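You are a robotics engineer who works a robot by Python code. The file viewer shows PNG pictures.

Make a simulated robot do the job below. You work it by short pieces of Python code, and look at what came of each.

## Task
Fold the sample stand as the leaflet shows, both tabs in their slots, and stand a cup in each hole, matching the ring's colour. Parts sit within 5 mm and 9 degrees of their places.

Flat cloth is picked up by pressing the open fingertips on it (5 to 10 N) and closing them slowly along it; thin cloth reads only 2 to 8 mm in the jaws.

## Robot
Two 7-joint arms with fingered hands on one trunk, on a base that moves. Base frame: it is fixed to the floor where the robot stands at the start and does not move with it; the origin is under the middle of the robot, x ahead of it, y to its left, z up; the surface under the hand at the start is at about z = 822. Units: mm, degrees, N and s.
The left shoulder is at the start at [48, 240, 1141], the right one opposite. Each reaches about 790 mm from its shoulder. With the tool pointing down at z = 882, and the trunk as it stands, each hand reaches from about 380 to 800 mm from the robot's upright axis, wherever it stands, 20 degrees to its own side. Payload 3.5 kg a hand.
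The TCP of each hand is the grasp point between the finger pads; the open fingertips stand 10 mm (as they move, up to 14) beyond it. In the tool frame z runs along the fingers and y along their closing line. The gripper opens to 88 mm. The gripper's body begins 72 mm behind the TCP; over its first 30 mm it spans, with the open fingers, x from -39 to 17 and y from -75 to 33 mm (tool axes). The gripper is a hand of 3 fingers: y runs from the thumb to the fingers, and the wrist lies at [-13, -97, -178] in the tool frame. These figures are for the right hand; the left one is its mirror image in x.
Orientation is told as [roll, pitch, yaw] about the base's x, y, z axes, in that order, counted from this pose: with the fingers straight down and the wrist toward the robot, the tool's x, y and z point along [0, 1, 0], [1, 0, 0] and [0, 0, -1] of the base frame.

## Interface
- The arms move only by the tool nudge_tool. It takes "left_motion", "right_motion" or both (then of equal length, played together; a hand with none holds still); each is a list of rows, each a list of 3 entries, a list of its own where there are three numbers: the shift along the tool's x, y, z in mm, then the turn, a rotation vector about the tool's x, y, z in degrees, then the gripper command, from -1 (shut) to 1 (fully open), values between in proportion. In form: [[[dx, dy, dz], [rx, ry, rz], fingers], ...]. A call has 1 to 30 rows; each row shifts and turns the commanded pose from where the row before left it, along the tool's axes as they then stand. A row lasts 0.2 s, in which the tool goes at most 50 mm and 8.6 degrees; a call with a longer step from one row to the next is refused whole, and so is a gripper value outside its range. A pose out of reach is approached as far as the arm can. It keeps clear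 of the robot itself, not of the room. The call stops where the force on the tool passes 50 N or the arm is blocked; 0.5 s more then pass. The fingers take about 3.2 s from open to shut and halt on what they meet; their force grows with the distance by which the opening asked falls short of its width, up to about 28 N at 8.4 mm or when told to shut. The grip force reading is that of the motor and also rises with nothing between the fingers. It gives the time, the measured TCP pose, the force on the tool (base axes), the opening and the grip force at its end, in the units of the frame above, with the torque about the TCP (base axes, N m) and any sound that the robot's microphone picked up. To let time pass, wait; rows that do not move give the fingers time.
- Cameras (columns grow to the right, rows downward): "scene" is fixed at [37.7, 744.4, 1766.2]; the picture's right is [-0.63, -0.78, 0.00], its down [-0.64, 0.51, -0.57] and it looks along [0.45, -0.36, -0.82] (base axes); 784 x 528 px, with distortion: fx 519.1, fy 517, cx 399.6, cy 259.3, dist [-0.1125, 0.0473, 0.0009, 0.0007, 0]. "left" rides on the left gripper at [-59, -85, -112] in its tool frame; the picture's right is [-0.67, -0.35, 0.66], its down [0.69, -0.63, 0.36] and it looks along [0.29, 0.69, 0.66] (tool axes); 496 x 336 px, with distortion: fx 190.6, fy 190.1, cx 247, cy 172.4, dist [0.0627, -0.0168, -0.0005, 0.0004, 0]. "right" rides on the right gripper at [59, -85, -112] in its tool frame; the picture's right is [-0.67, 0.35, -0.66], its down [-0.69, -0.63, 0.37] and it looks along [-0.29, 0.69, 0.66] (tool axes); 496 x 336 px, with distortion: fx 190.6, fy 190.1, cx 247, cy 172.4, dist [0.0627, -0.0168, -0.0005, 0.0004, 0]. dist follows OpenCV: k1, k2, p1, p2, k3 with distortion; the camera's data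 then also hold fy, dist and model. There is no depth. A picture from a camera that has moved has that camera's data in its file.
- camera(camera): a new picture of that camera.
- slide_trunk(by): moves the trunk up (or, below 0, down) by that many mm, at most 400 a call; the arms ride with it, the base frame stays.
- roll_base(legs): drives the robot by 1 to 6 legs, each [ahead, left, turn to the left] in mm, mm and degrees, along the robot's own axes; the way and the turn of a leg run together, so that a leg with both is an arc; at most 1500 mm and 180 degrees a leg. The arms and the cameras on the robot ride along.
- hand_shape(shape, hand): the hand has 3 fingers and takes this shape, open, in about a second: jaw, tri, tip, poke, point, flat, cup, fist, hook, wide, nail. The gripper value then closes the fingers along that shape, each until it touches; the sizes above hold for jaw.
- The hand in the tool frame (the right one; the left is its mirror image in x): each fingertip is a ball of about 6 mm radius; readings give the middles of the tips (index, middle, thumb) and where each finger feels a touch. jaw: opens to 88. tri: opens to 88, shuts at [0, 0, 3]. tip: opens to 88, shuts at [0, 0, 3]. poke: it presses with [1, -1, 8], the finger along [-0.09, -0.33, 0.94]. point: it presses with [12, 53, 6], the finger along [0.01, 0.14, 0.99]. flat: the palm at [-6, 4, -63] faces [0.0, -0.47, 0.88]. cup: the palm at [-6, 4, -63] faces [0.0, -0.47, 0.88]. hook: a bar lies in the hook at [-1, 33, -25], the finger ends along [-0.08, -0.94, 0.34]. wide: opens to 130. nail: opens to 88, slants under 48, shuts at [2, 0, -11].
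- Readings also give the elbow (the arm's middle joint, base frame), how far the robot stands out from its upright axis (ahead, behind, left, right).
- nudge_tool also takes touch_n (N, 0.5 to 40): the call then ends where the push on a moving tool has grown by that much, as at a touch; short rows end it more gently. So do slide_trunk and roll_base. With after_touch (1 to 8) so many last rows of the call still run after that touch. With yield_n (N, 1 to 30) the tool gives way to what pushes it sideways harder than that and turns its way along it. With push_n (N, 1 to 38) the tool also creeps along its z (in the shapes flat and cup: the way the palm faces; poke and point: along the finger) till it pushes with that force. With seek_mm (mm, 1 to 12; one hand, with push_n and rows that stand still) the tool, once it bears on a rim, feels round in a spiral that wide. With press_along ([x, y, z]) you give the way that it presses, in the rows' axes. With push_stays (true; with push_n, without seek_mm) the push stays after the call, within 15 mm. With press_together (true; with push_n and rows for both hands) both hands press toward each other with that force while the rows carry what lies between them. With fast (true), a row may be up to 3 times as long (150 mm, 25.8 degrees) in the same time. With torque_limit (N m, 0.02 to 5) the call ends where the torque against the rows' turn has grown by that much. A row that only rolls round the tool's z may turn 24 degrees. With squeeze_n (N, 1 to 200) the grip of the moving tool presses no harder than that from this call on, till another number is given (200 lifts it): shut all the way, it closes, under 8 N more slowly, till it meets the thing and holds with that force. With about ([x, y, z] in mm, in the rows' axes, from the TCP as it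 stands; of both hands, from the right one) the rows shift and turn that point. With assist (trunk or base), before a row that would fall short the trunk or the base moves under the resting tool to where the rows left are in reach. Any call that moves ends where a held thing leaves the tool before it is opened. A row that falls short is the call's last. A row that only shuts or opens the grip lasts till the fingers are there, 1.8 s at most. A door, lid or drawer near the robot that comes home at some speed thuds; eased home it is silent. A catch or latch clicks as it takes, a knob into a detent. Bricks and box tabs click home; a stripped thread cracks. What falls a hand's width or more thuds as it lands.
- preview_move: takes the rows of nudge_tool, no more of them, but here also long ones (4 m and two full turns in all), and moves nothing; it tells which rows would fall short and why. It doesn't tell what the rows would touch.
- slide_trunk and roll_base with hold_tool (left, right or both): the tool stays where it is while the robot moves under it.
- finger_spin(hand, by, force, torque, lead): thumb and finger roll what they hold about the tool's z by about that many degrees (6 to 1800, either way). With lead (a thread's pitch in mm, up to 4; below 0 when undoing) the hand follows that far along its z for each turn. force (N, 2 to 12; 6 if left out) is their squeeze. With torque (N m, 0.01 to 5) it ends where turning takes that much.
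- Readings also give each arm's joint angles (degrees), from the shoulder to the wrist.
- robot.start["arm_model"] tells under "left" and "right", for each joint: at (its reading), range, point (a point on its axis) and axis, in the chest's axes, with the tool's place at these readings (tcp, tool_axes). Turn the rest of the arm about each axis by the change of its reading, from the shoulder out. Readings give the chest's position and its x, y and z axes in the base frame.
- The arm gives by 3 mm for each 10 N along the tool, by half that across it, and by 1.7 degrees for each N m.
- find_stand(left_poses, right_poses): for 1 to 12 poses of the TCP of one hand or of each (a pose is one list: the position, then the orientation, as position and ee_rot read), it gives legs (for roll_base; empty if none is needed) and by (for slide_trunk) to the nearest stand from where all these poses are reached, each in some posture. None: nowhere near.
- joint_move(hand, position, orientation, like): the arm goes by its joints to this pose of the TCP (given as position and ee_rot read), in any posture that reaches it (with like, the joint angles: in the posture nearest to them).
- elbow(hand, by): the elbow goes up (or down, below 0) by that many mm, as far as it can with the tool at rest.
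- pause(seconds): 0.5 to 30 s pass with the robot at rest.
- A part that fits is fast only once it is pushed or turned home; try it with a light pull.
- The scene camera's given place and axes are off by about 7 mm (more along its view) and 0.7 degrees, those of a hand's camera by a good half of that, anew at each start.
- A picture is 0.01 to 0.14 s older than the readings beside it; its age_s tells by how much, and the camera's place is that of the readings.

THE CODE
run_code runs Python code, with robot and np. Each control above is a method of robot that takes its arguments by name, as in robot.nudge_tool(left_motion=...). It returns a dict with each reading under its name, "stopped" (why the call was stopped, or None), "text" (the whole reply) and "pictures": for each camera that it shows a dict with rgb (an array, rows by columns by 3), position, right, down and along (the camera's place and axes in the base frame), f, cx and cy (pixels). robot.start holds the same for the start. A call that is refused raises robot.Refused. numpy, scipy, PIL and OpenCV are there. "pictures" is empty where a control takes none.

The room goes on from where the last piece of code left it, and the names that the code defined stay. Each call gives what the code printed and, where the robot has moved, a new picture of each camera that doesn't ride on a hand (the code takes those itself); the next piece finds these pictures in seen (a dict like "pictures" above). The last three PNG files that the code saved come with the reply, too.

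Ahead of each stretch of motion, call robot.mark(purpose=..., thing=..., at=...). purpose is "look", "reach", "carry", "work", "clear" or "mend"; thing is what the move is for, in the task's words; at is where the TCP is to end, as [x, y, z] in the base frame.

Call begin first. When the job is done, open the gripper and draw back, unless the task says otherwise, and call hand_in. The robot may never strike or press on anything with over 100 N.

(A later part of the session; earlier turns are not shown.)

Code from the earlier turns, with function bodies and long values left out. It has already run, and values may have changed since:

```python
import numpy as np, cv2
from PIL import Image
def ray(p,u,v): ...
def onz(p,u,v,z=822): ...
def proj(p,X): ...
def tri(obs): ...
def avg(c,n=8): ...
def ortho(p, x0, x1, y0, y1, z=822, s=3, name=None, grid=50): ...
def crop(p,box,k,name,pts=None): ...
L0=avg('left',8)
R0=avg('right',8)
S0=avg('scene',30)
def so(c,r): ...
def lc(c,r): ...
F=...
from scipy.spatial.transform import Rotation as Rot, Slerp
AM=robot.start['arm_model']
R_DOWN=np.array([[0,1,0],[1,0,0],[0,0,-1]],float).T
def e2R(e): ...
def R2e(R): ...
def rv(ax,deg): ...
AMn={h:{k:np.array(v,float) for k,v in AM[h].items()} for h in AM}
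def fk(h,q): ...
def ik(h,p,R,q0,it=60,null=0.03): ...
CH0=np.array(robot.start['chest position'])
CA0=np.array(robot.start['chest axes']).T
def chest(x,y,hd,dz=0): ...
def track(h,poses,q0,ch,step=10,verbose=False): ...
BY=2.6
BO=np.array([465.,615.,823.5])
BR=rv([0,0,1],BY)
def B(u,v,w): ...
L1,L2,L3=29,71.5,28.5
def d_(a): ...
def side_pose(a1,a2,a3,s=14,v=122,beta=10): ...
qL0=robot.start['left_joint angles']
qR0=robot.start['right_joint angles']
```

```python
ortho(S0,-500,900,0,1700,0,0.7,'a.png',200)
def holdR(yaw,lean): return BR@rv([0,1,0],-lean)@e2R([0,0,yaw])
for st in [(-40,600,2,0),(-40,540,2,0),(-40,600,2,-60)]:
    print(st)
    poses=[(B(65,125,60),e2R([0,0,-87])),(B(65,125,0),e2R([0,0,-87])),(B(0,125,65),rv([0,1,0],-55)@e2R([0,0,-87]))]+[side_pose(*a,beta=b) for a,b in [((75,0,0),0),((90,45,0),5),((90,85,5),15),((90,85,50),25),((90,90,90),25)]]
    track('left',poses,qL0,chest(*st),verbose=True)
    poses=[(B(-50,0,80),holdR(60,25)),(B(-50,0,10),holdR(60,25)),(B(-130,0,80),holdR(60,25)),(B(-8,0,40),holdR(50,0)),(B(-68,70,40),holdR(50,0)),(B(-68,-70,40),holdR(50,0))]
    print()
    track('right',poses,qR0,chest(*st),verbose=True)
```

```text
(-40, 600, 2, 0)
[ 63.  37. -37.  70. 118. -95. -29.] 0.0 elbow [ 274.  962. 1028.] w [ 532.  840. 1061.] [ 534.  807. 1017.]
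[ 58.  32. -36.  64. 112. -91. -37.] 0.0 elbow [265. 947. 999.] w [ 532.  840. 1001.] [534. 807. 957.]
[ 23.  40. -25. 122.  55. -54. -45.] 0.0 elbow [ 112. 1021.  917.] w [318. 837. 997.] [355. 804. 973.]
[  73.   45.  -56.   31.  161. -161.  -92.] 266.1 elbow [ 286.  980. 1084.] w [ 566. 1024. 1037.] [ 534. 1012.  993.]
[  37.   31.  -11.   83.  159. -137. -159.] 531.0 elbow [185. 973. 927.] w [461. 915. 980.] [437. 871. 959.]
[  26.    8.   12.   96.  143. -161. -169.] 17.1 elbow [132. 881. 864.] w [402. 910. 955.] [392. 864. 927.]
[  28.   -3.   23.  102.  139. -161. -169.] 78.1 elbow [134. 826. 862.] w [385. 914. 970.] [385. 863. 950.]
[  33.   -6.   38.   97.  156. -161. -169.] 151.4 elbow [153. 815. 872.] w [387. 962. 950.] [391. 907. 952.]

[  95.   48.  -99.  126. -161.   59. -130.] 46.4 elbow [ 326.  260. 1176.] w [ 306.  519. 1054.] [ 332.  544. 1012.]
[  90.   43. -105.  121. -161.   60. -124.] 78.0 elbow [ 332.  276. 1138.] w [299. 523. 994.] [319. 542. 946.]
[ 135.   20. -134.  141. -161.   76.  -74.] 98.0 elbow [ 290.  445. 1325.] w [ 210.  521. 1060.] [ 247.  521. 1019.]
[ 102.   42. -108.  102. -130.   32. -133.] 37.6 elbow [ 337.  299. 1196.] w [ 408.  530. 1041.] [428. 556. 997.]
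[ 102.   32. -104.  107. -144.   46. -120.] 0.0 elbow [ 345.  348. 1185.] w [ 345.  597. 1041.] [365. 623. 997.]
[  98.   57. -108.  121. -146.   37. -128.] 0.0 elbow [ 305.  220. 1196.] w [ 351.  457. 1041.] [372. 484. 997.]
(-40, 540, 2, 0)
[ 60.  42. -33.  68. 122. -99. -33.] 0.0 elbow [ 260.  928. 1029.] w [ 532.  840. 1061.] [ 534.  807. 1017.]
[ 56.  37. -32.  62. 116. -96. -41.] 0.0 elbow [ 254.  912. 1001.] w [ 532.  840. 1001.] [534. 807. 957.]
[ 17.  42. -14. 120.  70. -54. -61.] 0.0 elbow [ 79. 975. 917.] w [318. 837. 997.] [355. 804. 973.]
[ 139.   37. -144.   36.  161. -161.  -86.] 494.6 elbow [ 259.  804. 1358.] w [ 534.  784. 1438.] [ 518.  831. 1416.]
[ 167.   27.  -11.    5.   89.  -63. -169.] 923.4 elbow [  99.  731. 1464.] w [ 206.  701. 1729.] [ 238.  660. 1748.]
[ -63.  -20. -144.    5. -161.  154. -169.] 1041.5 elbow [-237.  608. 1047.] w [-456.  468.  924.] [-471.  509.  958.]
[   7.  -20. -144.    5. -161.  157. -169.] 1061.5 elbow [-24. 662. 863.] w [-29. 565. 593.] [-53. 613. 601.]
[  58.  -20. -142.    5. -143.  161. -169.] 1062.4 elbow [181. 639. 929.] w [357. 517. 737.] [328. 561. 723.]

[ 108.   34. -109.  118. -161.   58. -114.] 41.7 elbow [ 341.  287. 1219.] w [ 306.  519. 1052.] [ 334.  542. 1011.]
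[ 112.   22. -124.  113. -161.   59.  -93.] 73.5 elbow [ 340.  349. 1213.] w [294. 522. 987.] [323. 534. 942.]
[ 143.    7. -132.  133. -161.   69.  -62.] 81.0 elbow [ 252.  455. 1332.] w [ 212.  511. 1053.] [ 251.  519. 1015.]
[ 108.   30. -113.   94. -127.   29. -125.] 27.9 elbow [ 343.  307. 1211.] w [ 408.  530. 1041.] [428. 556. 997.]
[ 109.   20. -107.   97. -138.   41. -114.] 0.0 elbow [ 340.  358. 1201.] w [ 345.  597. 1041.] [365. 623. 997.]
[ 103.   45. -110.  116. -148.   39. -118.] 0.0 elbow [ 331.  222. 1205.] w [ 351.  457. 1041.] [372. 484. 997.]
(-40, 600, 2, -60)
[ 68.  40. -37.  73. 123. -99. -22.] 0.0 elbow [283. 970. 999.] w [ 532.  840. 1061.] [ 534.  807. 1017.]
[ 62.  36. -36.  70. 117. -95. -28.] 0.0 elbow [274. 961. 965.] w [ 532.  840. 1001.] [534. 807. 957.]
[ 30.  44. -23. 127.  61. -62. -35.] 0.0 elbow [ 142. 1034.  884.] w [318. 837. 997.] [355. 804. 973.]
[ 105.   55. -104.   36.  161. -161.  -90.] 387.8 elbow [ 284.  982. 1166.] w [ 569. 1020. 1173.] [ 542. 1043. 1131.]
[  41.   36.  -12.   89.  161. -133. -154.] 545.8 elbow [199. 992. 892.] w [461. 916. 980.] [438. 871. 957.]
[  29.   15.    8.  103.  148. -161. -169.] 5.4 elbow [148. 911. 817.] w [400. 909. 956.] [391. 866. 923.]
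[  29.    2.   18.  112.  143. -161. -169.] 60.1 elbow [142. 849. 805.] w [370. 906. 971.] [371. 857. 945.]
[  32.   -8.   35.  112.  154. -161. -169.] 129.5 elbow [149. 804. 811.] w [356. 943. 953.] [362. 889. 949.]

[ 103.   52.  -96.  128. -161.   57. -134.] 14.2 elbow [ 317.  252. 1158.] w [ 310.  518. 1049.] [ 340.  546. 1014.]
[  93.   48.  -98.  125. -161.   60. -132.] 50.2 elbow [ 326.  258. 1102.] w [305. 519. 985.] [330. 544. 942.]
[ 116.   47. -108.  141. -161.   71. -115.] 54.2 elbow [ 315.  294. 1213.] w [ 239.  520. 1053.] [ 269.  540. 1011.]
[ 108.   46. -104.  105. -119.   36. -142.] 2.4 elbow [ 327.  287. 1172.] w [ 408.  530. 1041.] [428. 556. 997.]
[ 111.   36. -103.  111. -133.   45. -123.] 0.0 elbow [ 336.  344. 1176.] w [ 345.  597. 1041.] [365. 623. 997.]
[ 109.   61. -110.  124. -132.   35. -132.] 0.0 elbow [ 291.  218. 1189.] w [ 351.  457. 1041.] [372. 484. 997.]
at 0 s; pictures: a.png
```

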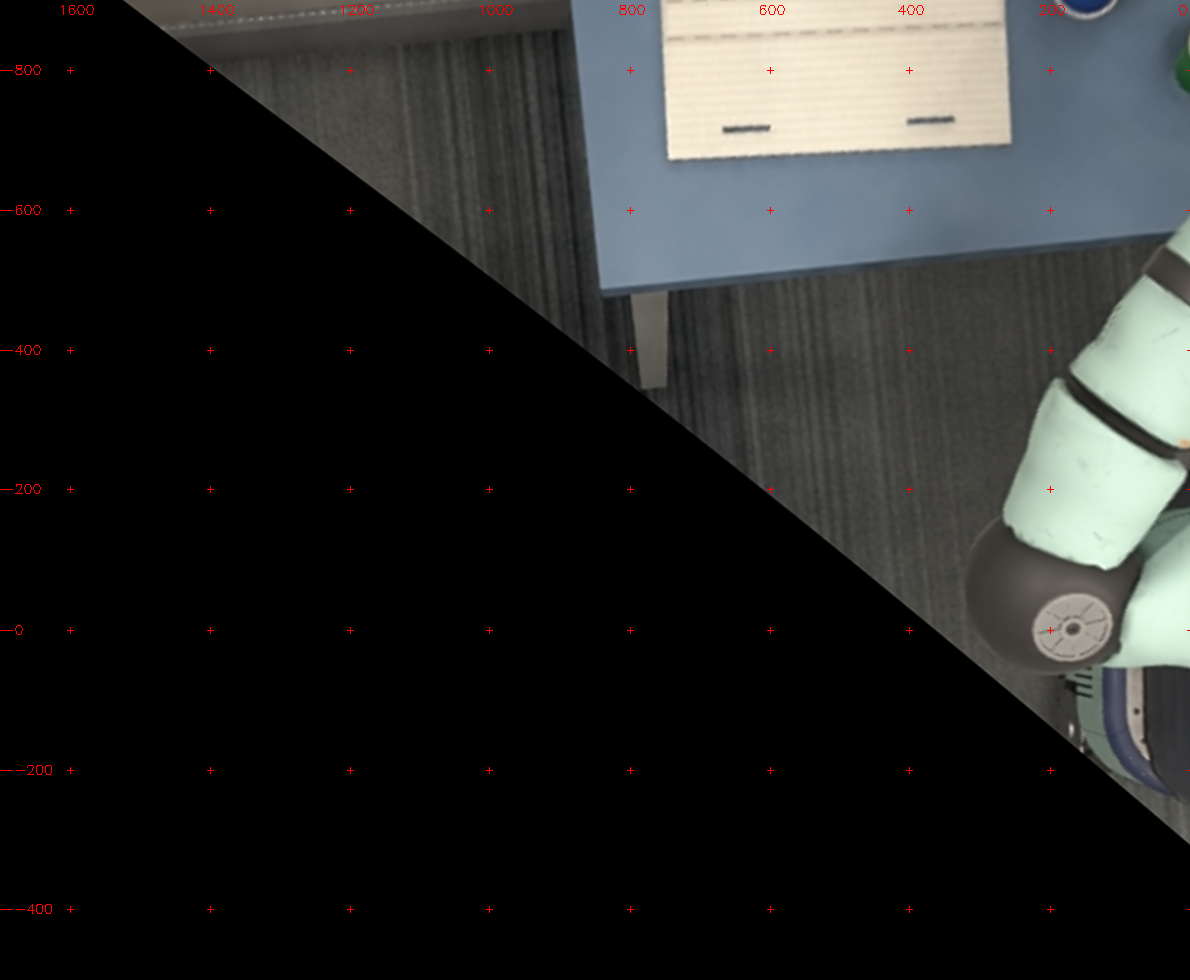

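```python
def mkrows(p0,R0_,wps,g0,mm=40,deg=7.5):
    rows=[];p0=np.array(p0,float)
    for wp in wps:
        p1,R1=np.array(wp[0],float),wp[1]; g1=wp[2] if len(wp)>2 else g0
        w=Rot.from_matrix(R0_.T@R1).as_rotvec()
        n=max(1,int(np.ceil(max(np.degrees(np.linalg.norm(w))/deg,np.linalg.norm(p1-p0)/mm))))
        R=R0_
        for k in range(n):
            rows.append([(R.T@(p1-p0)/n).tolist(),np.degrees(w/n).tolist(),float(g1)]); R=R@Rot.from_rotvec(w/n).as_matrix()
        p0,R0_,g0=p1,R1,g1
    return rows
def allsol(h,p,R,ch,n=40,seed=0):
    rng=np.random.default_rng(seed); m=AMn[h]; c,A=ch; out=[]
    for i in range(n):
        q0=rng.uniform(m['range'][:,0],m['range'][:,1])*0.7
        q0[:4]=np.array([40,40,-40,90])+rng.normal(size=4)*25
        q,ep,er=ik(h,A.T@(p-c),A.T@R,q0,80)
        if ep<1 and er<.5: out.append(q)
    return out
Lposes=[(B(65,125,60),e2R([0,0,-87])),(B(65,125,0),e2R([0,0,-87])),(B(0,125,65),rv([0,1,0],-55)@e2R([0,0,-87]))]+[side_pose(*a,beta=b) for a,b in [((75,0,0),0),((90,45,0),5),((90,85,5),15),((90,85,50),25),((90,90,90),25)]]
print(robot.find_stand(left_poses=[list(p)+list(R2e(R)) for p,R in Lposes],right_poses=[list(B(-50,0,10))+list(R2e(holdR(40,25)))]))
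for st in [(-20,620,2,0),(-20,680,0,0)]:
    print(st)
    track('left',Lposes,[57,43,-38,86,-15,90,-150],chest(*st),verbose=True)
    for yw,ln in [(0,25),(30,25),(60,25)]:
        poses=[(B(-50,0,80),holdR(yw,ln)),(B(-50,0,10),holdR(yw,ln)),(B(-120,0,80),holdR(yw,ln)),(B(-8,0,40),holdR(yw,0)),(B(-68,70,40),holdR(yw,0)),(B(-68,-70,40),holdR(yw,0))]
        print(yw,ln)
        track('right',poses,[40,40,-30,110,0,-60,0],chest(*st),verbose=True)
        Rz=rv([0,0,1],-st[2]); rel=[(Rz@(p-[st[0],st[1],0]),Rz@R) for p,R in poses]
        print(robot.preview_move(right_motion=mkrows(robot.start['right_position'],e2R(robot.start['right_ee_rot']),rel,1,1000,180))['text'])
    rel=[(Rz@(p-[st[0],st[1],0]),Rz@R) for p,R in Lposes]
    print(robot.preview_move(left_motion=mkrows(robot.start['left_position'],e2R(robot.start['left_ee_rot']),rel,1,1000,180)))
```

```text
by 19.0 mm and 3.0 degrees; another posture of the arm reaches the last pose; with assist the robot looks for a place from which the rows are in reach)
right fingertips at the last pose, as now bent (base frame): [[466.0, -88.0, 863.0], [467.0, -102.0, 862.0], [367.0, -94.0, 864.0]]
30 25
[ 18.   3. -33. 131.  19. -95.  32.] 0.0 elbow [121. 389. 846.] w [ 272.  547. 1032.] [ 316.  565. 1004.]
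[ 15.  11. -38. 123.   9. -78.  35.] 0.0 elbow [104. 346. 844.] w [272. 547. 962.] [316. 565. 934.]
[  11.    6.  -44.  141.   12. -100.   38.] 2.0 elbow [ 78. 371. 838.] w [ 203.  544. 1031.] [ 247.  563. 1003.]
[  32.   -1.  -19.  110.   47. -116.   41.] 0.0 elbow [190. 420. 873.] w [ 382.  552. 1041.] [410. 570. 997.]
[  31.   -4.  -34.  114.   41. -120.   56.] 0.0 elbow [175. 439. 870.] w [ 319.  619. 1041.] [347. 637. 997.]
[  24.   16.  -21.  128.   61. -119.   51.] 0.0 elbow [162. 322. 865.] w [ 325.  479. 1041.] [353. 497. 997.]
right hand would fall short: row 1, 2, 3, 4 (row 1: joint 5 at its end (1 is at the shoulder); short by 63.0 mm and 13.0 degrees; another posture of the arm reaches the last pose; with assist the robot looks for a place from which the rows are in reach)
right fingertips at the last pose, as now bent (base frame): [[457.0, -64.0, 863.0], [465.0, -76.0, 862.0], [374.0, -119.0, 864.0]]
60 25
[ 31.  20. -32. 129.  50. -95.  18.] 0.0 elbow [196. 313. 883.] w [ 310.  518. 1049.] [ 342.  548. 1016.]
[ 24.  22. -37. 122.  39. -77.  10.] 0.0 elbow [160. 298. 871.] w [310. 518. 979.] [342. 548. 946.]
[  24.   21.  -39.  141.   45. -103.   26.] 3.2 elbow [158. 308. 867.] w [ 242.  515. 1047.] [ 274.  545. 1014.]
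[  43.   21.  -29.  104.   76. -100.   22.] 0.0 elbow [254. 325. 920.] w [ 424.  523. 1041.] [439. 552. 997.]
[  44.   16.  -40.  111.   69. -101.   37.] 0.0 elbow [252. 357. 913.] w [ 361.  590. 1041.] [376. 619. 997.]
[ 34.  38. -29. 122.  82. -95.  26.] 0.0 elbow [213. 234. 931.] w [ 367.  450. 1041.] [382. 479. 997.]
right hand would fall short: row 1, 2, 3, 4 (row 1: joint 5 at its end (1 is at the shoulder); short by 76.0 mm and 25.0 degrees; another posture of the arm reaches the last pose; with assist the robot looks for a place from which the rows are in reach)
right fingertips at the last pose, as now bent (base frame): [[437.0, -48.0, 863.0], [449.0, -54.0, 862.0], [392.0, -137.0, 864.0]]
{'stopped': None, 'text': 'left hand would fall short: row 4, 5, 6, 7, 8 (row 4: joint 5 at its end (1 is at the shoulder); short by 11.0 mm and 16.0 degrees; another posture of the arm reaches the last pose; with assist the robot looks for a place from which the rows are in reach)\nleft fingertips at the last pose, as now bent (base frame): [[459.0, 95.0, 843.0], [460.0, 100.0, 830.0], [360.0, 97.0, 839.0]]', 'left hand would fall short': 'row 4, 5, 6, 7, 8 (row 4: joint 5 at its end (1 is at the shoulder); short by 11.0 mm and 16.0 degrees; another posture of the arm reaches the last pose; with assist the robot looks for a place from which the rows are in reach)', 'left fingertips at the last pose, as now bent (base frame)': [[459.0, 95.0, 843.0], [460.0, 100.0, 830.0], [360.0, 97.0, 839.0]], 'pictures': {}}
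(-20, 680, 0, 0)
[  79.   39.  -68.   68.  -90.   69. -169.] 118.7 elbow [ 336. 1013. 1095.] w [ 561.  837. 1065.] [ 563.  804. 1021.]
[  75.   34.  -69.   60.  -89.   66. -169.] 88.3 elbow [ 333.  997. 1063.] w [ 566.  839. 1005.] [568. 806. 961.]
[  77.   59.  -91.  133. -161.   58. -169.] 109.3 elbow [ 291. 1102. 1118.] w [ 297.  830. 1024.] [317. 805. 980.]
[  71.   32.  -78.   40. -133. -131. -143.] 68.7 elbow [ 325.  992. 1038.] w [578. 920. 921.] [548. 875. 930.]
[  61.   52.  -64.   85. -161.  -93. -169.] 79.7 elbow [ 277. 1095. 1048.] w [493. 919. 981.] [465. 872. 987.]
[  27.   13.    8.   94. -161. -161. -161.] 185.4 elbow [168. 977. 870.] w [442. 981. 955.] [410. 938. 965.]
[  30.   16.    9.  100. -161. -161. -169.] 227.3 elbow [186. 989. 882.] w [ 442.  983. 1012.] [ 408.  939. 1014.]
[  29.   14.   15.  108. -161. -161. -169.] 269.6 elbow [180. 984. 878.] w [ 415. 1001. 1043.] [ 384.  955. 1043.]
0 25
[ 10.  -3. -31. 133.  -2. -94.  49.] 0.0 elbow [ 67. 474. 840.] w [ 253.  593. 1024.] [301. 595. 998.]
[  7.   6. -36. 125.  -8. -80.  58.] 0.0 elbow [ 51. 424. 837.] w [253. 593. 954.] [301. 595. 928.]
[  2.   3. -43. 141.  -7. -99.  56.] 14.0 elbow [ 20. 444. 837.] w [ 188.  595. 1015.] [235. 596. 988.]
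[  27.  -11.  -15.  114.   24. -120.   54.] 0.0 elbow [148. 515. 866.] w [ 361.  598. 1041.] [394. 599. 997.]
[  21.  -14.  -31.  117.   19. -127.   68.] 0.0 elbow [116. 533. 862.] w [ 298.  665. 1041.] [331. 666. 997.]
[  17.    1.  -14.  131.   39. -130.   59.] 0.0 elbow [108. 450. 845.] w [ 304.  525. 1041.] [337. 526. 997.]
right hand would fall short: row 1, 2, 3, 4, 6 (row 1: the arm would meet the robot's body; short by 45.0 mm and 5.0 degrees; another posture of the arm reaches the last pose; with assist the robot looks for a place from which the rows are in reach)
right fingertips at the last pose, as now bent (base frame): [[469.0, -131.0, 863.0], [470.0, -145.0, 862.0], [370.0, -141.0, 864.0]]
30 25
[ 16.  11. -26. 135.  28. -93.  28.] 0.0 elbow [107. 402. 847.] w [ 272.  547. 1032.] [ 316.  565. 1004.]
[ 11.  17. -31. 127.  18. -74.  27.] 0.0 elbow [ 77. 370. 847.] w [272. 547. 962.] [316. 565. 934.]
[  6.  12. -34. 141.  22. -96.  31.] 39.7 elbow [ 47. 393. 840.] w [ 218.  551. 1008.] [260. 567. 976.]
[  31.    5.  -15.  114.   55. -117.   39.] 0.0 elbow [182. 436. 871.] w [ 382.  552. 1041.] [410. 570. 997.]
[  28.    2.  -30.  120.   49. -121.   53.] 0.0 elbow [164. 456. 863.] w [ 319.  619. 1041.] [347. 637. 997.]
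[  22.   24.  -15.  129.   68. -115.   45.] 0.0 elbow [142. 334. 874.] w [ 325.  479. 1041.] [353. 497. 997.]
right hand would fall short: row 1, 2, 3, 4, 5, 6 (row 1: joint 5 at its end (1 is at the shoulder); short by 83.0 mm and 16.0 degrees; another posture of the arm reaches the last pose; with assist the robot looks for a place from which the rows are in reach)
right fingertips at the last pose, as now bent (base frame): [[459.0, -108.0, 863.0], [467.0, -119.0, 862.0], [378.0, -166.0, 864.0]]
60 25
[ 29.  32. -29. 132.  57. -87.  15.] 0.0 elbow [178. 308. 904.] w [ 310.  518. 1049.] [ 342.  548. 1016.]
[ 22.  31. -33. 125.  46. -72.   4.] 0.0 elbow [137. 308. 884.] w [310. 518. 979.] [342. 548. 946.]
[ 20.  31. -31. 141.  53. -95.  20.] 27.4 elbow [132. 304. 885.] w [ 256.  515. 1035.] [288. 543. 999.]
[ 42.  30. -29. 107.  83. -95.  18.] 0.0 elbow [239. 329. 936.] w [ 424.  523. 1041.] [439. 552. 997.]
[ 43.  25. -39. 116.  74. -97.  34.] 0.0 elbow [241. 356. 925.] w [ 361.  590. 1041.] [376. 619. 997.]
[ 32.  46. -26. 122.  89. -89.  17.] 0.0 elbow [184. 247. 954.] w [ 367.  450. 1041.] [382. 479. 997.]
right hand would fall short: row 1, 2, 3, 4 (row 1: joint 5 at its end (1 is at the shoulder); short by 91.0 mm and 29.0 degrees; another posture of the arm reaches the last pose; with assist the robot looks for a place from which the rows are in reach)
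right fingertips at the last pose, as now bent (base frame): [[438.0, -93.0, 863.0], [451.0, -98.0, 862.0], [397.0, -183.0, 864.0]]
{'stopped': None, 'text': 'left hand would fall short: row 4, 5, 6, 7, 8 (row 4: joint 5 at its end (1 is at the shoulder); short by 6.0 mm and 9.0 degrees; another posture of the arm reaches the last pose; with assist the robot looks for a place from which the rows are in reach)\nleft fingertips at the last pose, as now bent (base frame): [[455.0, 51.0, 843.0], [456.0, 56.0, 830.0], [356.0, 49.0, 839.0]]', 'left hand would fall short': 'row 4, 5, 6, 7, 8 (row 4: joint 5 at its end (1 is at the shoulder); short by 6.0 mm and 9.0 degrees; another posture of the arm reaches the last pose; with assist the robot looks for a place from which the rows are in reach)', 'left fingertips at the last pose, as now bent (base frame)': [[455.0, 51.0, 843.0], [456.0, 56.0, 830.0], [356.0, 49.0, 839.0]], 'pictures': {}}
at 0 s; pictures: scene
```

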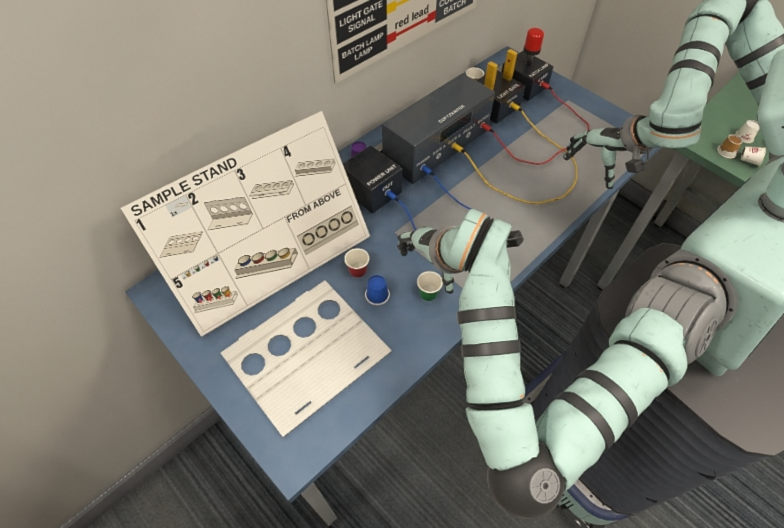

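```python
def thumb_pose(u=-8,v=115,w=7.5,az=30,el=30,roll=20):
    z=np.array([np.sin(np.radians(az))*np.cos(np.radians(el)),-np.cos(np.radians(az))*np.cos(np.radians(el)),-np.sin(np.radians(el))])
    y=np.array([np.cos(np.radians(az)),np.sin(np.radians(az)),0]); x=np.cross(y,z)
    R=BR@np.stack([x,y,z],1)@rv([0,0,1],roll)
    return B(u,v,w)-R@np.array([0,-50.5,1]),R
print(thumb_pose()[1],R2e(thumb_pose()[1]))
Lposes=[thumb_pose(w=50),thumb_pose(),thumb_pose(u=-30,v=160,w=40),side_pose(90,70,0,v=160,beta=10)]+[side_pose(*a,beta=b) for a,b in [((90,70,0),10),((90,78,45),20),((90,82,100),22),((90,90,90),22)]]
Rposes=[(B(u,v,w),e2R([0,0,BY+yw])) for u,v,w,yw in [(108,31,0,0),(50,31,90,0),(-20,31,120,0),(-80,31,95,0),(-110,31,50,0),(-8,31,38,10),(-68,70,38,10),(-68,-70,38,10)]]
for st in [(-60,640,0,0),(-120,680,0,0),(-80,740,0,0)]:
    print(st)
    Rz=rv([0,0,1],-st[2])
    for h,ps,q0 in [('left',Lposes,qL0),('right',Rposes,qR0)]:
        o=track(h,ps,q0,chest(*st))
        for q,e,pts in o: print(q.round(0).astype(int).tolist(),round(e),pts[3].round(0).astype(int).tolist())
        rel=[(Rz@(p-[st[0],st[1],0]),Rz@R) for p,R in ps]
        print(robot.preview_move(**{h+'_motion':mkrows(robot.start[h+'_position'],e2R(robot.start[h+'_ee_rot']),rel,1,1000,180)})['text'][:170])
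```

```text
[[ 0.03  0.88  0.47]
 [ 0.58  0.36 -0.73]
 [-0.81  0.3  -0.5 ]] [-58.43 -17.23  22.29]
(-60, 640, 0, 0)
[19, 26, -21, 110, 18, -38, 87] 0 [88, 994, 873]
[17, 24, -22, 103, 13, -30, 84] 0 [76, 985, 866]
[13, 33, -18, 113, 21, -33, 86] 0 [55, 1031, 883]
[39, 52, -37, 91, 146, -94, 146] 0 [167, 1085, 989]
[42, 49, -40, 92, 143, -89, 148] 0 [182, 1070, 985]
[30, 49, -32, 107, 104, -68, 111] 0 [133, 1082, 956]
[11, 39, -25, 113, 70, -28, 53] 0 [42, 1056, 897]
[11, 39, -26, 112, 71, -28, 54] 0 [43, 1055, 897]
every row is in reach
left fingertips at the last pose, as now bent (base frame): [[495.0, 91.0, 843.0], [496.0, 95.0, 830.0], [396.0, 89.0, 839.0]]
[98, 18, -109, 61, -128, 52, -111] 0 [317, 439, 1141]
[113, 29, -111, 87, -129, 61, -101] 0 [310, 407, 1235]
[120, 34, -111, 106, -134, 68, -91] 0 [295, 393, 1278]
[121, 32, -112, 117, -142, 73, -79] 0 [296, 403, 1278]
[118, 26, -116, 120, -150, 76, -69] 0 [304, 426, 1254]
[112, 29, -116, 100, -143, 55, -88] 0 [312, 400, 1226]
[114, 23, -115, 107, -148, 65, -80] 0 [309, 435, 1231]
[109, 49, -120, 123, -161, 61, -84] 0 [289, 298, 1234]
every row is in reach
right fingertips at the last pose, as now bent (base frame): [[507.0, -83.0, 861.0], [511.0, -96.0, 860.0], [411.0, -110.0, 862.0]]
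(-120, 680, 0, 0)
[31, 22, -25, 95, 13, -36, 92] 0 [90, 1003, 889]
[29, 20, -25, 89, 7, -27, 90] 0 [79, 993, 880]
[25, 28, -24, 101, 16, -33, 91] 0 [60, 1041, 889]
[49, 40, -36, 74, 144, -101, 149] 0 [157, 1065, 979]
[51, 37, -38, 74, 140, -96, 150] 0 [168, 1047, 978]
[39, 37, -31, 93, 102, -74, 111] 0 [121, 1064, 941]
[21, 29, -25, 101, 69, -33, 53] 0 [37, 1045, 881]
[21, 29, -26, 100, 70, -33, 53] 0 [37, 1045, 881]
every row is in reach
left fingertips at the last pose, as now bent (base frame): [[555.0, 51.0, 843.0], [556.0, 55.0, 830.0], [456.0, 49.0, 839.0]]
[93, 15, -105, 39, -114, 46, -134] 0 [252, 487, 1109]
[109, 31, -110, 75, -122, 54, -115] 0 [254, 430, 1215]
[116, 38, -111, 97, -130, 61, -102] 0 [238, 403, 1263]
[116, 39, -113, 110, -141, 66, -89] 0 [237, 397, 1264]
[112, 36, -115, 114, -151, 70, -80] 0 [246, 406, 1238]
[106, 35, -113, 90, -137, 48, -102] 0 [253, 405, 1205]
[108, 32, -113, 101, -146, 59, -92] 0 [253, 425, 1214]
[103, 56, -115, 112, -152, 51, -99] 0 [216, 300, 1214]
every row is in reach
right fingertips at the last pose, as now bent (base frame): [[567.0, -123.0, 861.0], [571.0, -136.0, 860.0], [471.0, -150.0, 862.0]]
(-80, 740, 0, 0)
[30, 17, -32, 101, 0, -44, 105] 0 [120, 1039, 877]
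[27, 15, -32, 94, -7, -35, 105] 0 [105, 1030, 868]
[23, 23, -30, 107, 3, -41, 102] 0 [87, 1074, 872]
[43, 34, -32, 87, 132, -97, 158] 0 [178, 1105, 944]
[46, 31, -37, 85, 129, -91, 158] 0 [194, 1087, 949]
[38, 33, -37, 101, 91, -70, 122] 0 [159, 1107, 928]
[21, 27, -35, 108, 42, -31, 77] 0 [71, 1091, 873]
[21, 27, -35, 106, 44, -31, 77] 0 [71, 1091, 873]
every row is in reach
left fingertips at the last pose, as now bent (base frame): [[515.0, -9.0, 843.0], [516.0, -5.0, 830.0], [416.0, -11.0, 839.0]]
[96, 32, -109, 68, -129, 46, -114] 0 [296, 463, 1148]
[109, 44, -110, 94, -132, 56, -107] 0 [278, 423, 1232]
[115, 51, -111, 113, -139, 64, -99] 0 [258, 397, 1267]
[113, 52, -112, 125, -151, 72, -89] 0 [258, 390, 1259]
[108, 48, -116, 129, -161, 76, -81] 3 [271, 401, 1232]
[103, 48, -112, 106, -148, 53, -100] 0 [274, 396, 1206]
[104, 44, -110, 117, -157, 66, -92] 0 [281, 415, 1206]
[95, 70, -110, 122, -159, 53, -104] 0 [208, 294, 1202]
every row is in reach
right fingertips at the last pose, as now bent (base frame): [[527.0, -183.0, 861.0], [531.0, -196.0, 860.0], [431.0, -210.0, 862.0]]
at 0 s; pictures: scene
```

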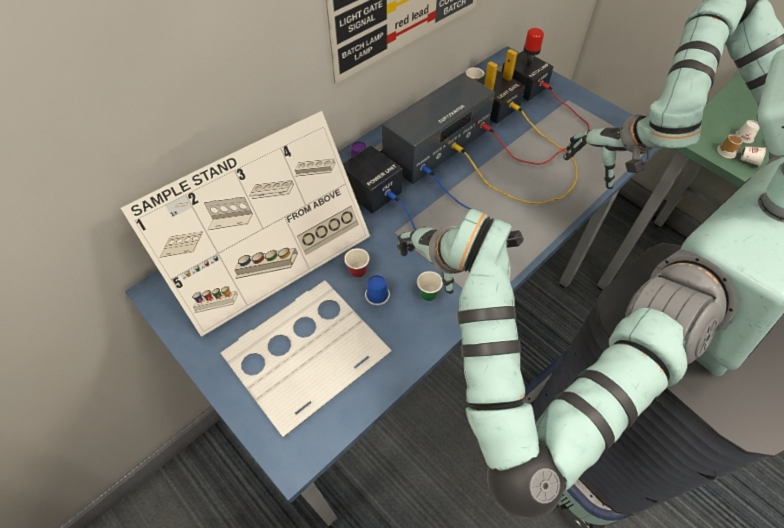

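```python
print(robot.find_stand(left_poses=[list(p)+list(R2e(R)) for p,R in Lposes],right_poses=[list(p)+list(R2e(R)) for p,R in Rposes])['text'])
ST=dict(robot.start)
def upd(r):
    ST.update({k:v for k,v in r.items() if k!='pictures'}); return r
def pose(h): return np.array(ST[h+'_position'],float),e2R(ST[h+'_ee_rot'])
def show(r,hs=('left','right')):
    print('t',r.get('t'),'stopped:',r['stopped'])
    for h in hs:
        print(h,*[(k,r.get(h+'_'+k)) for k in ['position','ee_rot','force','ft_torque','width','gripper_force','fingertips','joint angles']])
    for k in r:
        if k not in robot.start: print('  ',k,':',r[k])
VIEWS={'L0':('left',L0,*pose('left')),'R0':('right',R0,*pose('right'))}
def snap(h,name,n=6):
    p=avg(h,n); VIEWS[name]=(h,p,*pose(h)); return p
def big(p,name,k=3): Image.fromarray(p['rgb']).resize((p['rgb'].shape[1]*k,p['rgb'].shape[0]*k),Image.BICUBIC).save(name)
robot.mark(purpose='reach',thing='sample stand',at=[286,1061,1067])
r=upd(robot.roll_base(legs=[[-80,650,0]])); print(r['text'])
L1_=snap('left','L1'); R1_=snap('right','R1'); S1=avg('scene',8)
big(L1_,'a.png',2); big(R1_,'b.png',3)
```

```text
legs: [[75.0, 450.0, 0.0], [0.0, 0.0, 15.0]]
by: -100.0
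t: 7.5
left_position: [301.2, 922.1, 1066.1]
left_ee_rot: [0.0, 0.1, 0.1]
left_force: [-0.5, 0.0, 0.1]
left_ft_torque: [0.03, -0.02, 0.01]
left_width: 87.5
left_gripper_force: 0.1
left_shape: jaw
left_fingertips: [[-5.2, 49.0, 2.2], [9.2, 50.2, 2.9], [0.1, -50.5, 1.1]]
left_joint angles: [-13.9, 81.8, 48.7, 129.6, 113.9, -100.2, 61.5]
left_elbow: [-24.7, 1052.7, 1120.0]
right_position: [277.3, 536.1, 1064.6]
right_ee_rot: [-0.1, 0.1, 0.2]
right_force: [-0.3, -0.5, 0.2]
right_ft_torque: [-0.05, -0.01, 0.01]
right_width: 87.6
right_gripper_force: 0.0
right_shape: jaw
right_fingertips: [[4.3, 48.6, 2.1], [-9.3, 50.6, 2.7], [-0.1, -50.0, 0.9]]
right_joint angles: [127.0, 37.3, -81.5, 129.1, -131.5, 106.9, -93.9]
right_elbow: [264.5, 258.9, 1326.7]
trunk travel left (down, up): [-222.0, 233.0]
robot x, y, heading: [-64.3, 509.8, -0.0]
stands out: [429.0, 236.0, 609.0, 316.0]
chest position: [-48.7, 512.6, 1144.7]
chest axes: [[0.9893, 0.0018, -0.1456], [-0.0021, 1.0, -0.0016], [0.1456, 0.0019, 0.9893]]
stops so far: 1
stopped in leg 1: the robot was blocked (the scanner: something stands in an arm's way); the commanded pose is now the measured one
at 7 s; pictures: scene, a.png, b.png
```

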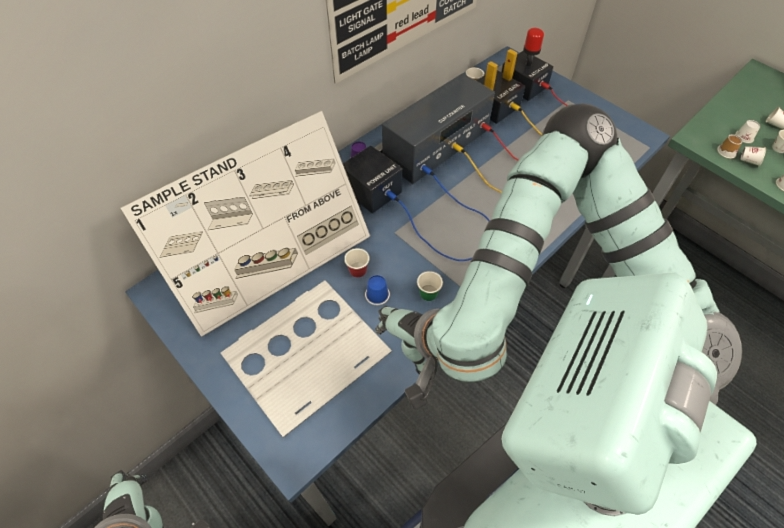

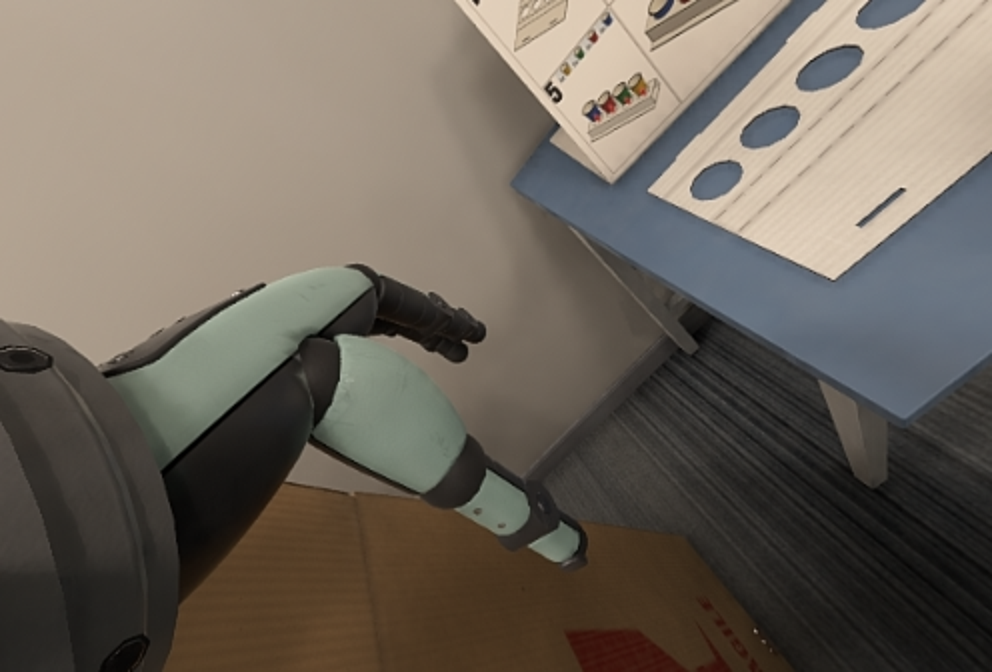

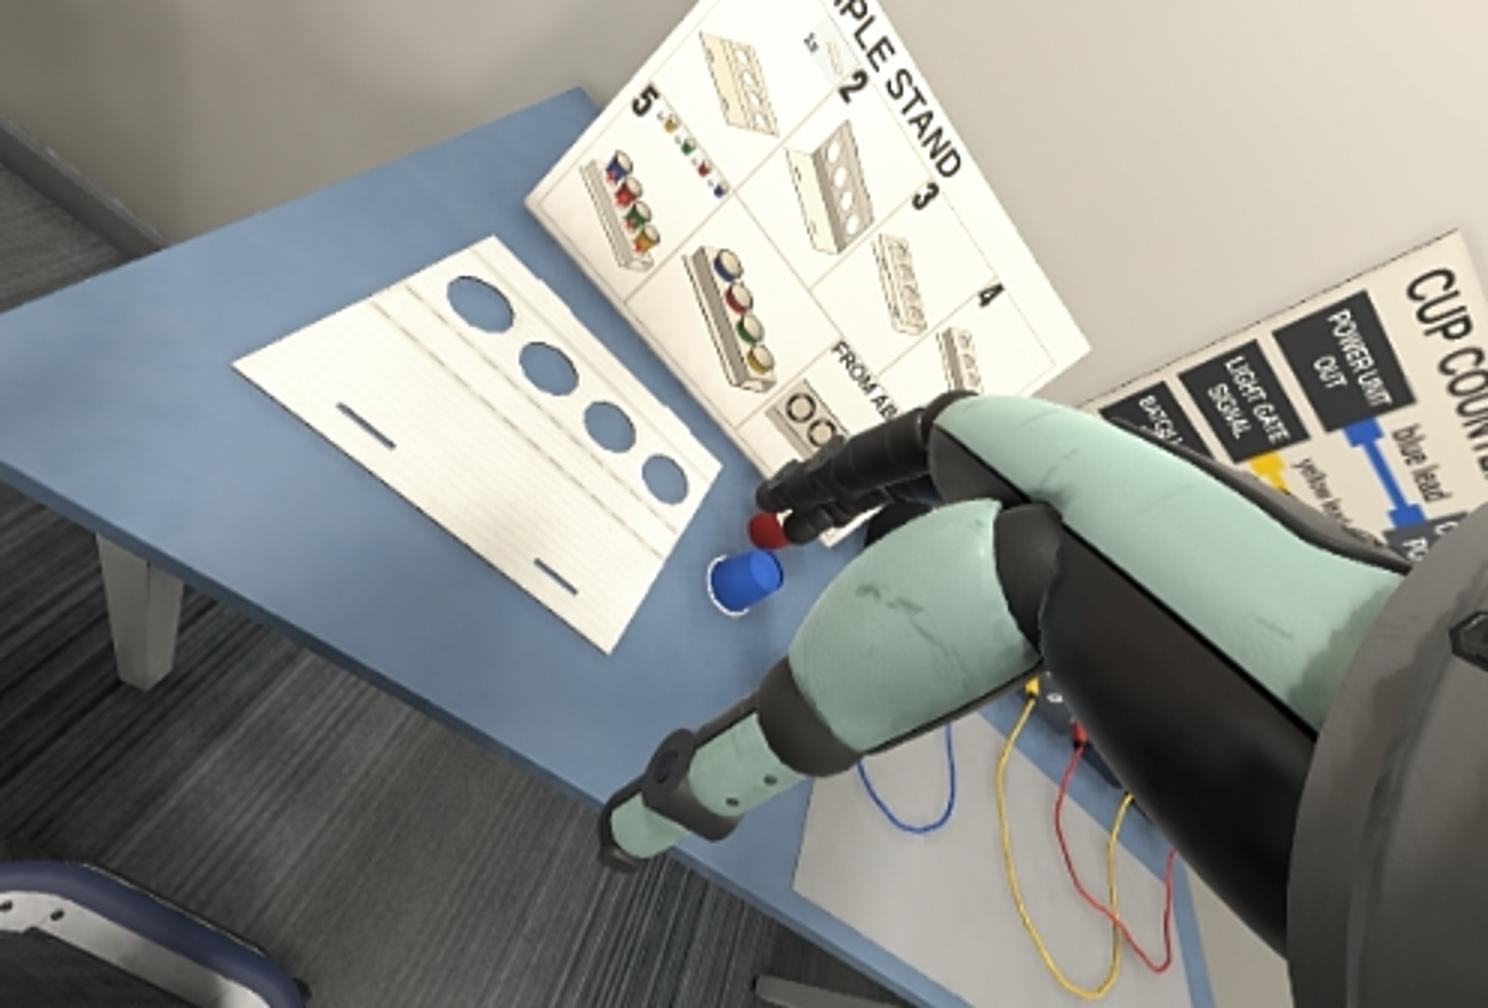

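```python
for uv in [(342,267.5),(370,300),(398,335)]: print(uv,onz(L1_,*uv,0))
a,b=onz(L1_,342,267.5,0),onz(L1_,398,335,0)
n=np.cross(b-a,[0,0,1]); n/=np.linalg.norm(n)
for uv in [(300,262),(176,247),(143,242),(188,335)]:
    o,d=ray(L1_,*uv); print(uv,o+d*((a-o)@n)/(d@n))
q=dict(L1_); q['rgb']=(255*(L1_['rgb']/255.)**0.6).astype(np.uint8); big(q,'a.png',3)
```

```text
(342, 267.5) [ 434.87 1161.21    0.  ]
(370, 300) [ 277.66 1143.85    0.  ]
(398, 335) [ 148.02 1136.3     0.  ]
(300, 262) [ 432.56 1161.01  459.19]
(176, 247) [ 432.12 1160.97  966.58]
(143, 242) [ 435.27 1161.24 1028.57]
(188, 335) [ 291.36 1148.75  968.53]
at 7 s; pictures: a.png
```

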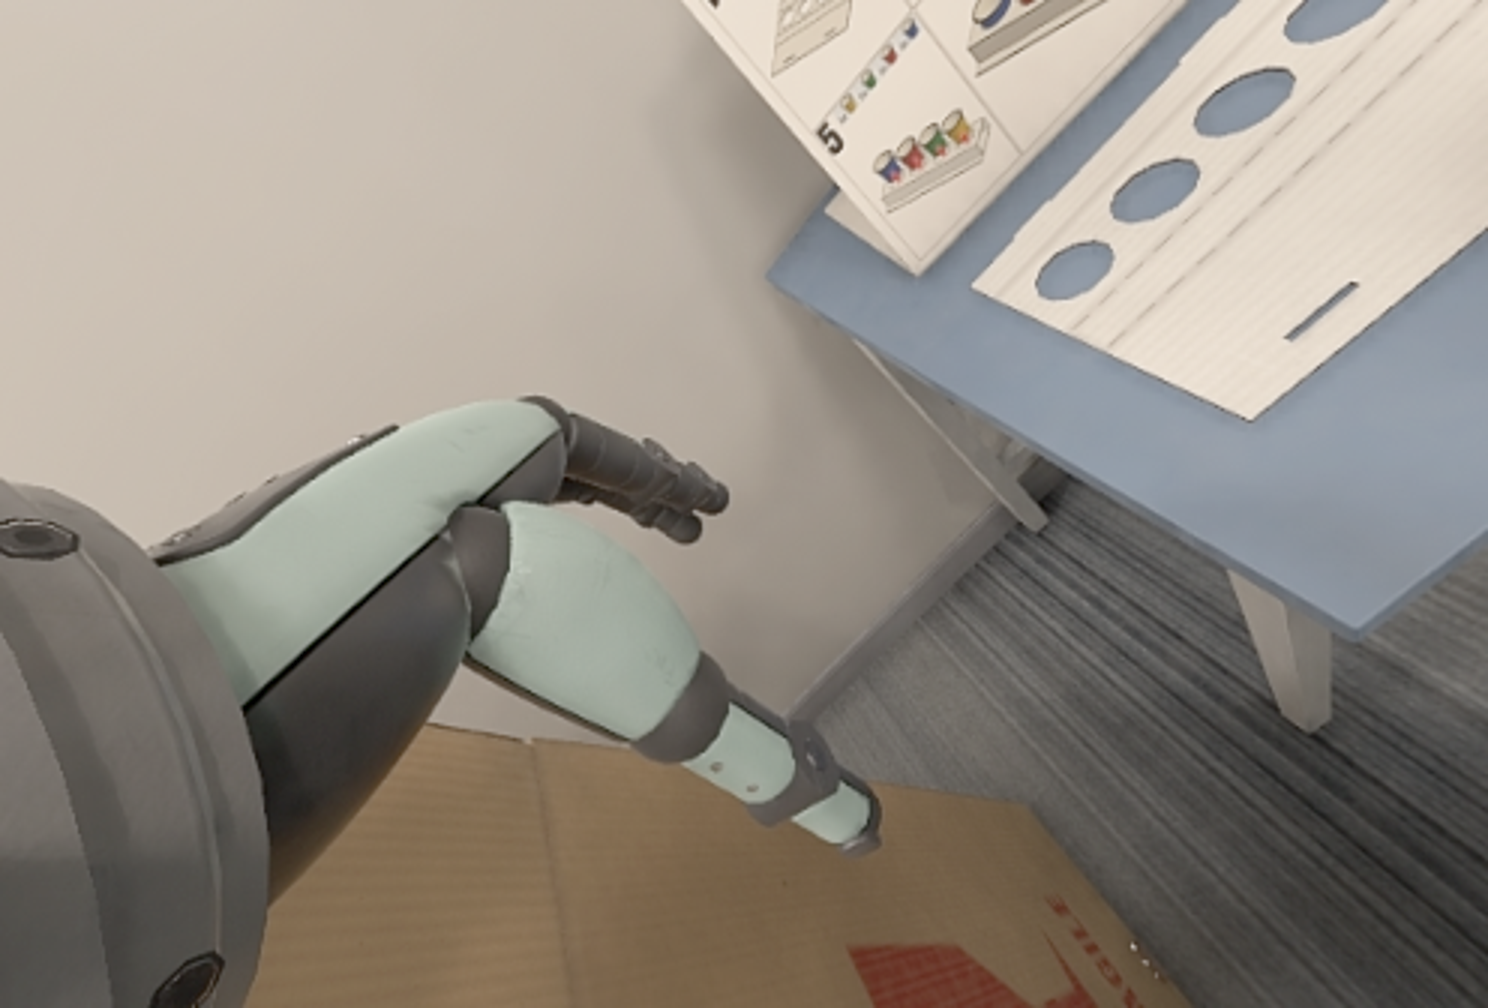

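```python
from scipy.ndimage import map_coordinates, gaussian_filter
VIEWS['S0']=('scene',S0,None,None)
CAL={c:np.zeros(6) for c in ['left','right','scene']}
def corr(p,c,cal=None):
    d=(CAL if cal is None else cal)[c]
    Rc=np.stack([p['right'],p['down'],p['along']],1); q=dict(p)
    q['position']=p['position']+Rc@d[:3]; Rn=Rc@Rot.from_rotvec(np.radians(d[3:])).as_matrix()
    q['right'],q['down'],q['along']=Rn.T; return q
def sp(x,y,k): return np.array([(x+.5)/k-.5,(y+.5)/k-.5])
OBS={'R1':{'nL':sp(232,364,3),'fL':sp(494,235,3),'fR':sp(722,466,3),'nR':sp(610,654,3),'h1':sp(480,304,3),'h2':sp(548,368,3),'h3':sp(609,427,3),'h4':sp(664,479,3),'sL':sp(366,425,3),'sR':sp(556,576,3)},
'L1':{'nL':sp(1252,420,3),'fL':sp(971,286,3),'h1':sp(1074,270,3),'h2':sp(1155,191,3),'h3':sp(1244,102,3),'sL':sp(1321,311,3)},
'L0':{'fR':lc(472,312),'nR':lc(789,793),'h4':lc(478,477),'sL':lc(322,1084)},
'S0':{'fR':so(893,223),'nR':so(918,776),'nL':so(262,809),'fL':so(236,255),'h1':so(337,410),'h2':so(494,403),'h3':so(650,395),'h4':so(806,388),'sL':so(412,749),'sR':so(764,733)}}
for v in OBS:
    print(v,{k:onz(VIEWS[v][1],*uv,825)[:2].round(1).tolist() for k,uv in OBS[v].items()})
for i,(v,h,box) in enumerate([('L1','left',(170,120,310,300)),('R1','right',(185,120,325,300))]):
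    _,p,t,R=VIEWS[v]; q=dict(p); q['rgb']=(255*(p['rgb']/255.)**0.6).astype(np.uint8)
    crop(q,box,7,'ab'[i]+'.png',np.array(ST[h+'_fingertips'])@R.T+t)
```

```text
R1 {'nL': [367.3, 740.3], 'fL': [587.6, 748.4], 'fR': [595.9, 486.3], 'nR': [376.9, 477.9], 'h1': [523.8, 710.0], 'h2': [526.3, 647.6], 'h3': [527.7, 584.5], 'h4': [530.0, 522.6], 'sL': [389.7, 681.7], 'sR': [394.8, 540.2]}
L1 {'nL': [367.1, 740.6], 'fL': [584.4, 748.3], 'h1': [522.8, 709.1], 'h2': [523.9, 648.2], 'h3': [526.1, 586.6], 'sL': [389.7, 682.0]}
L0 {'fR': [596.4, 488.9], 'nR': [377.1, 480.2], 'h4': [531.2, 522.5], 'sL': [390.6, 682.0]}
S0 {'fR': [609.0, 493.6], 'nR': [388.5, 483.6], 'nL': [375.4, 745.1], 'fL': [596.3, 755.5], 'h1': [534.5, 715.2], 'h2': [537.3, 652.6], 'h3': [540.5, 590.4], 'h4': [543.3, 528.2], 'sL': [399.3, 685.3], 'sR': [405.7, 545.0]}
at 7 s; pictures: a.png, b.png
```

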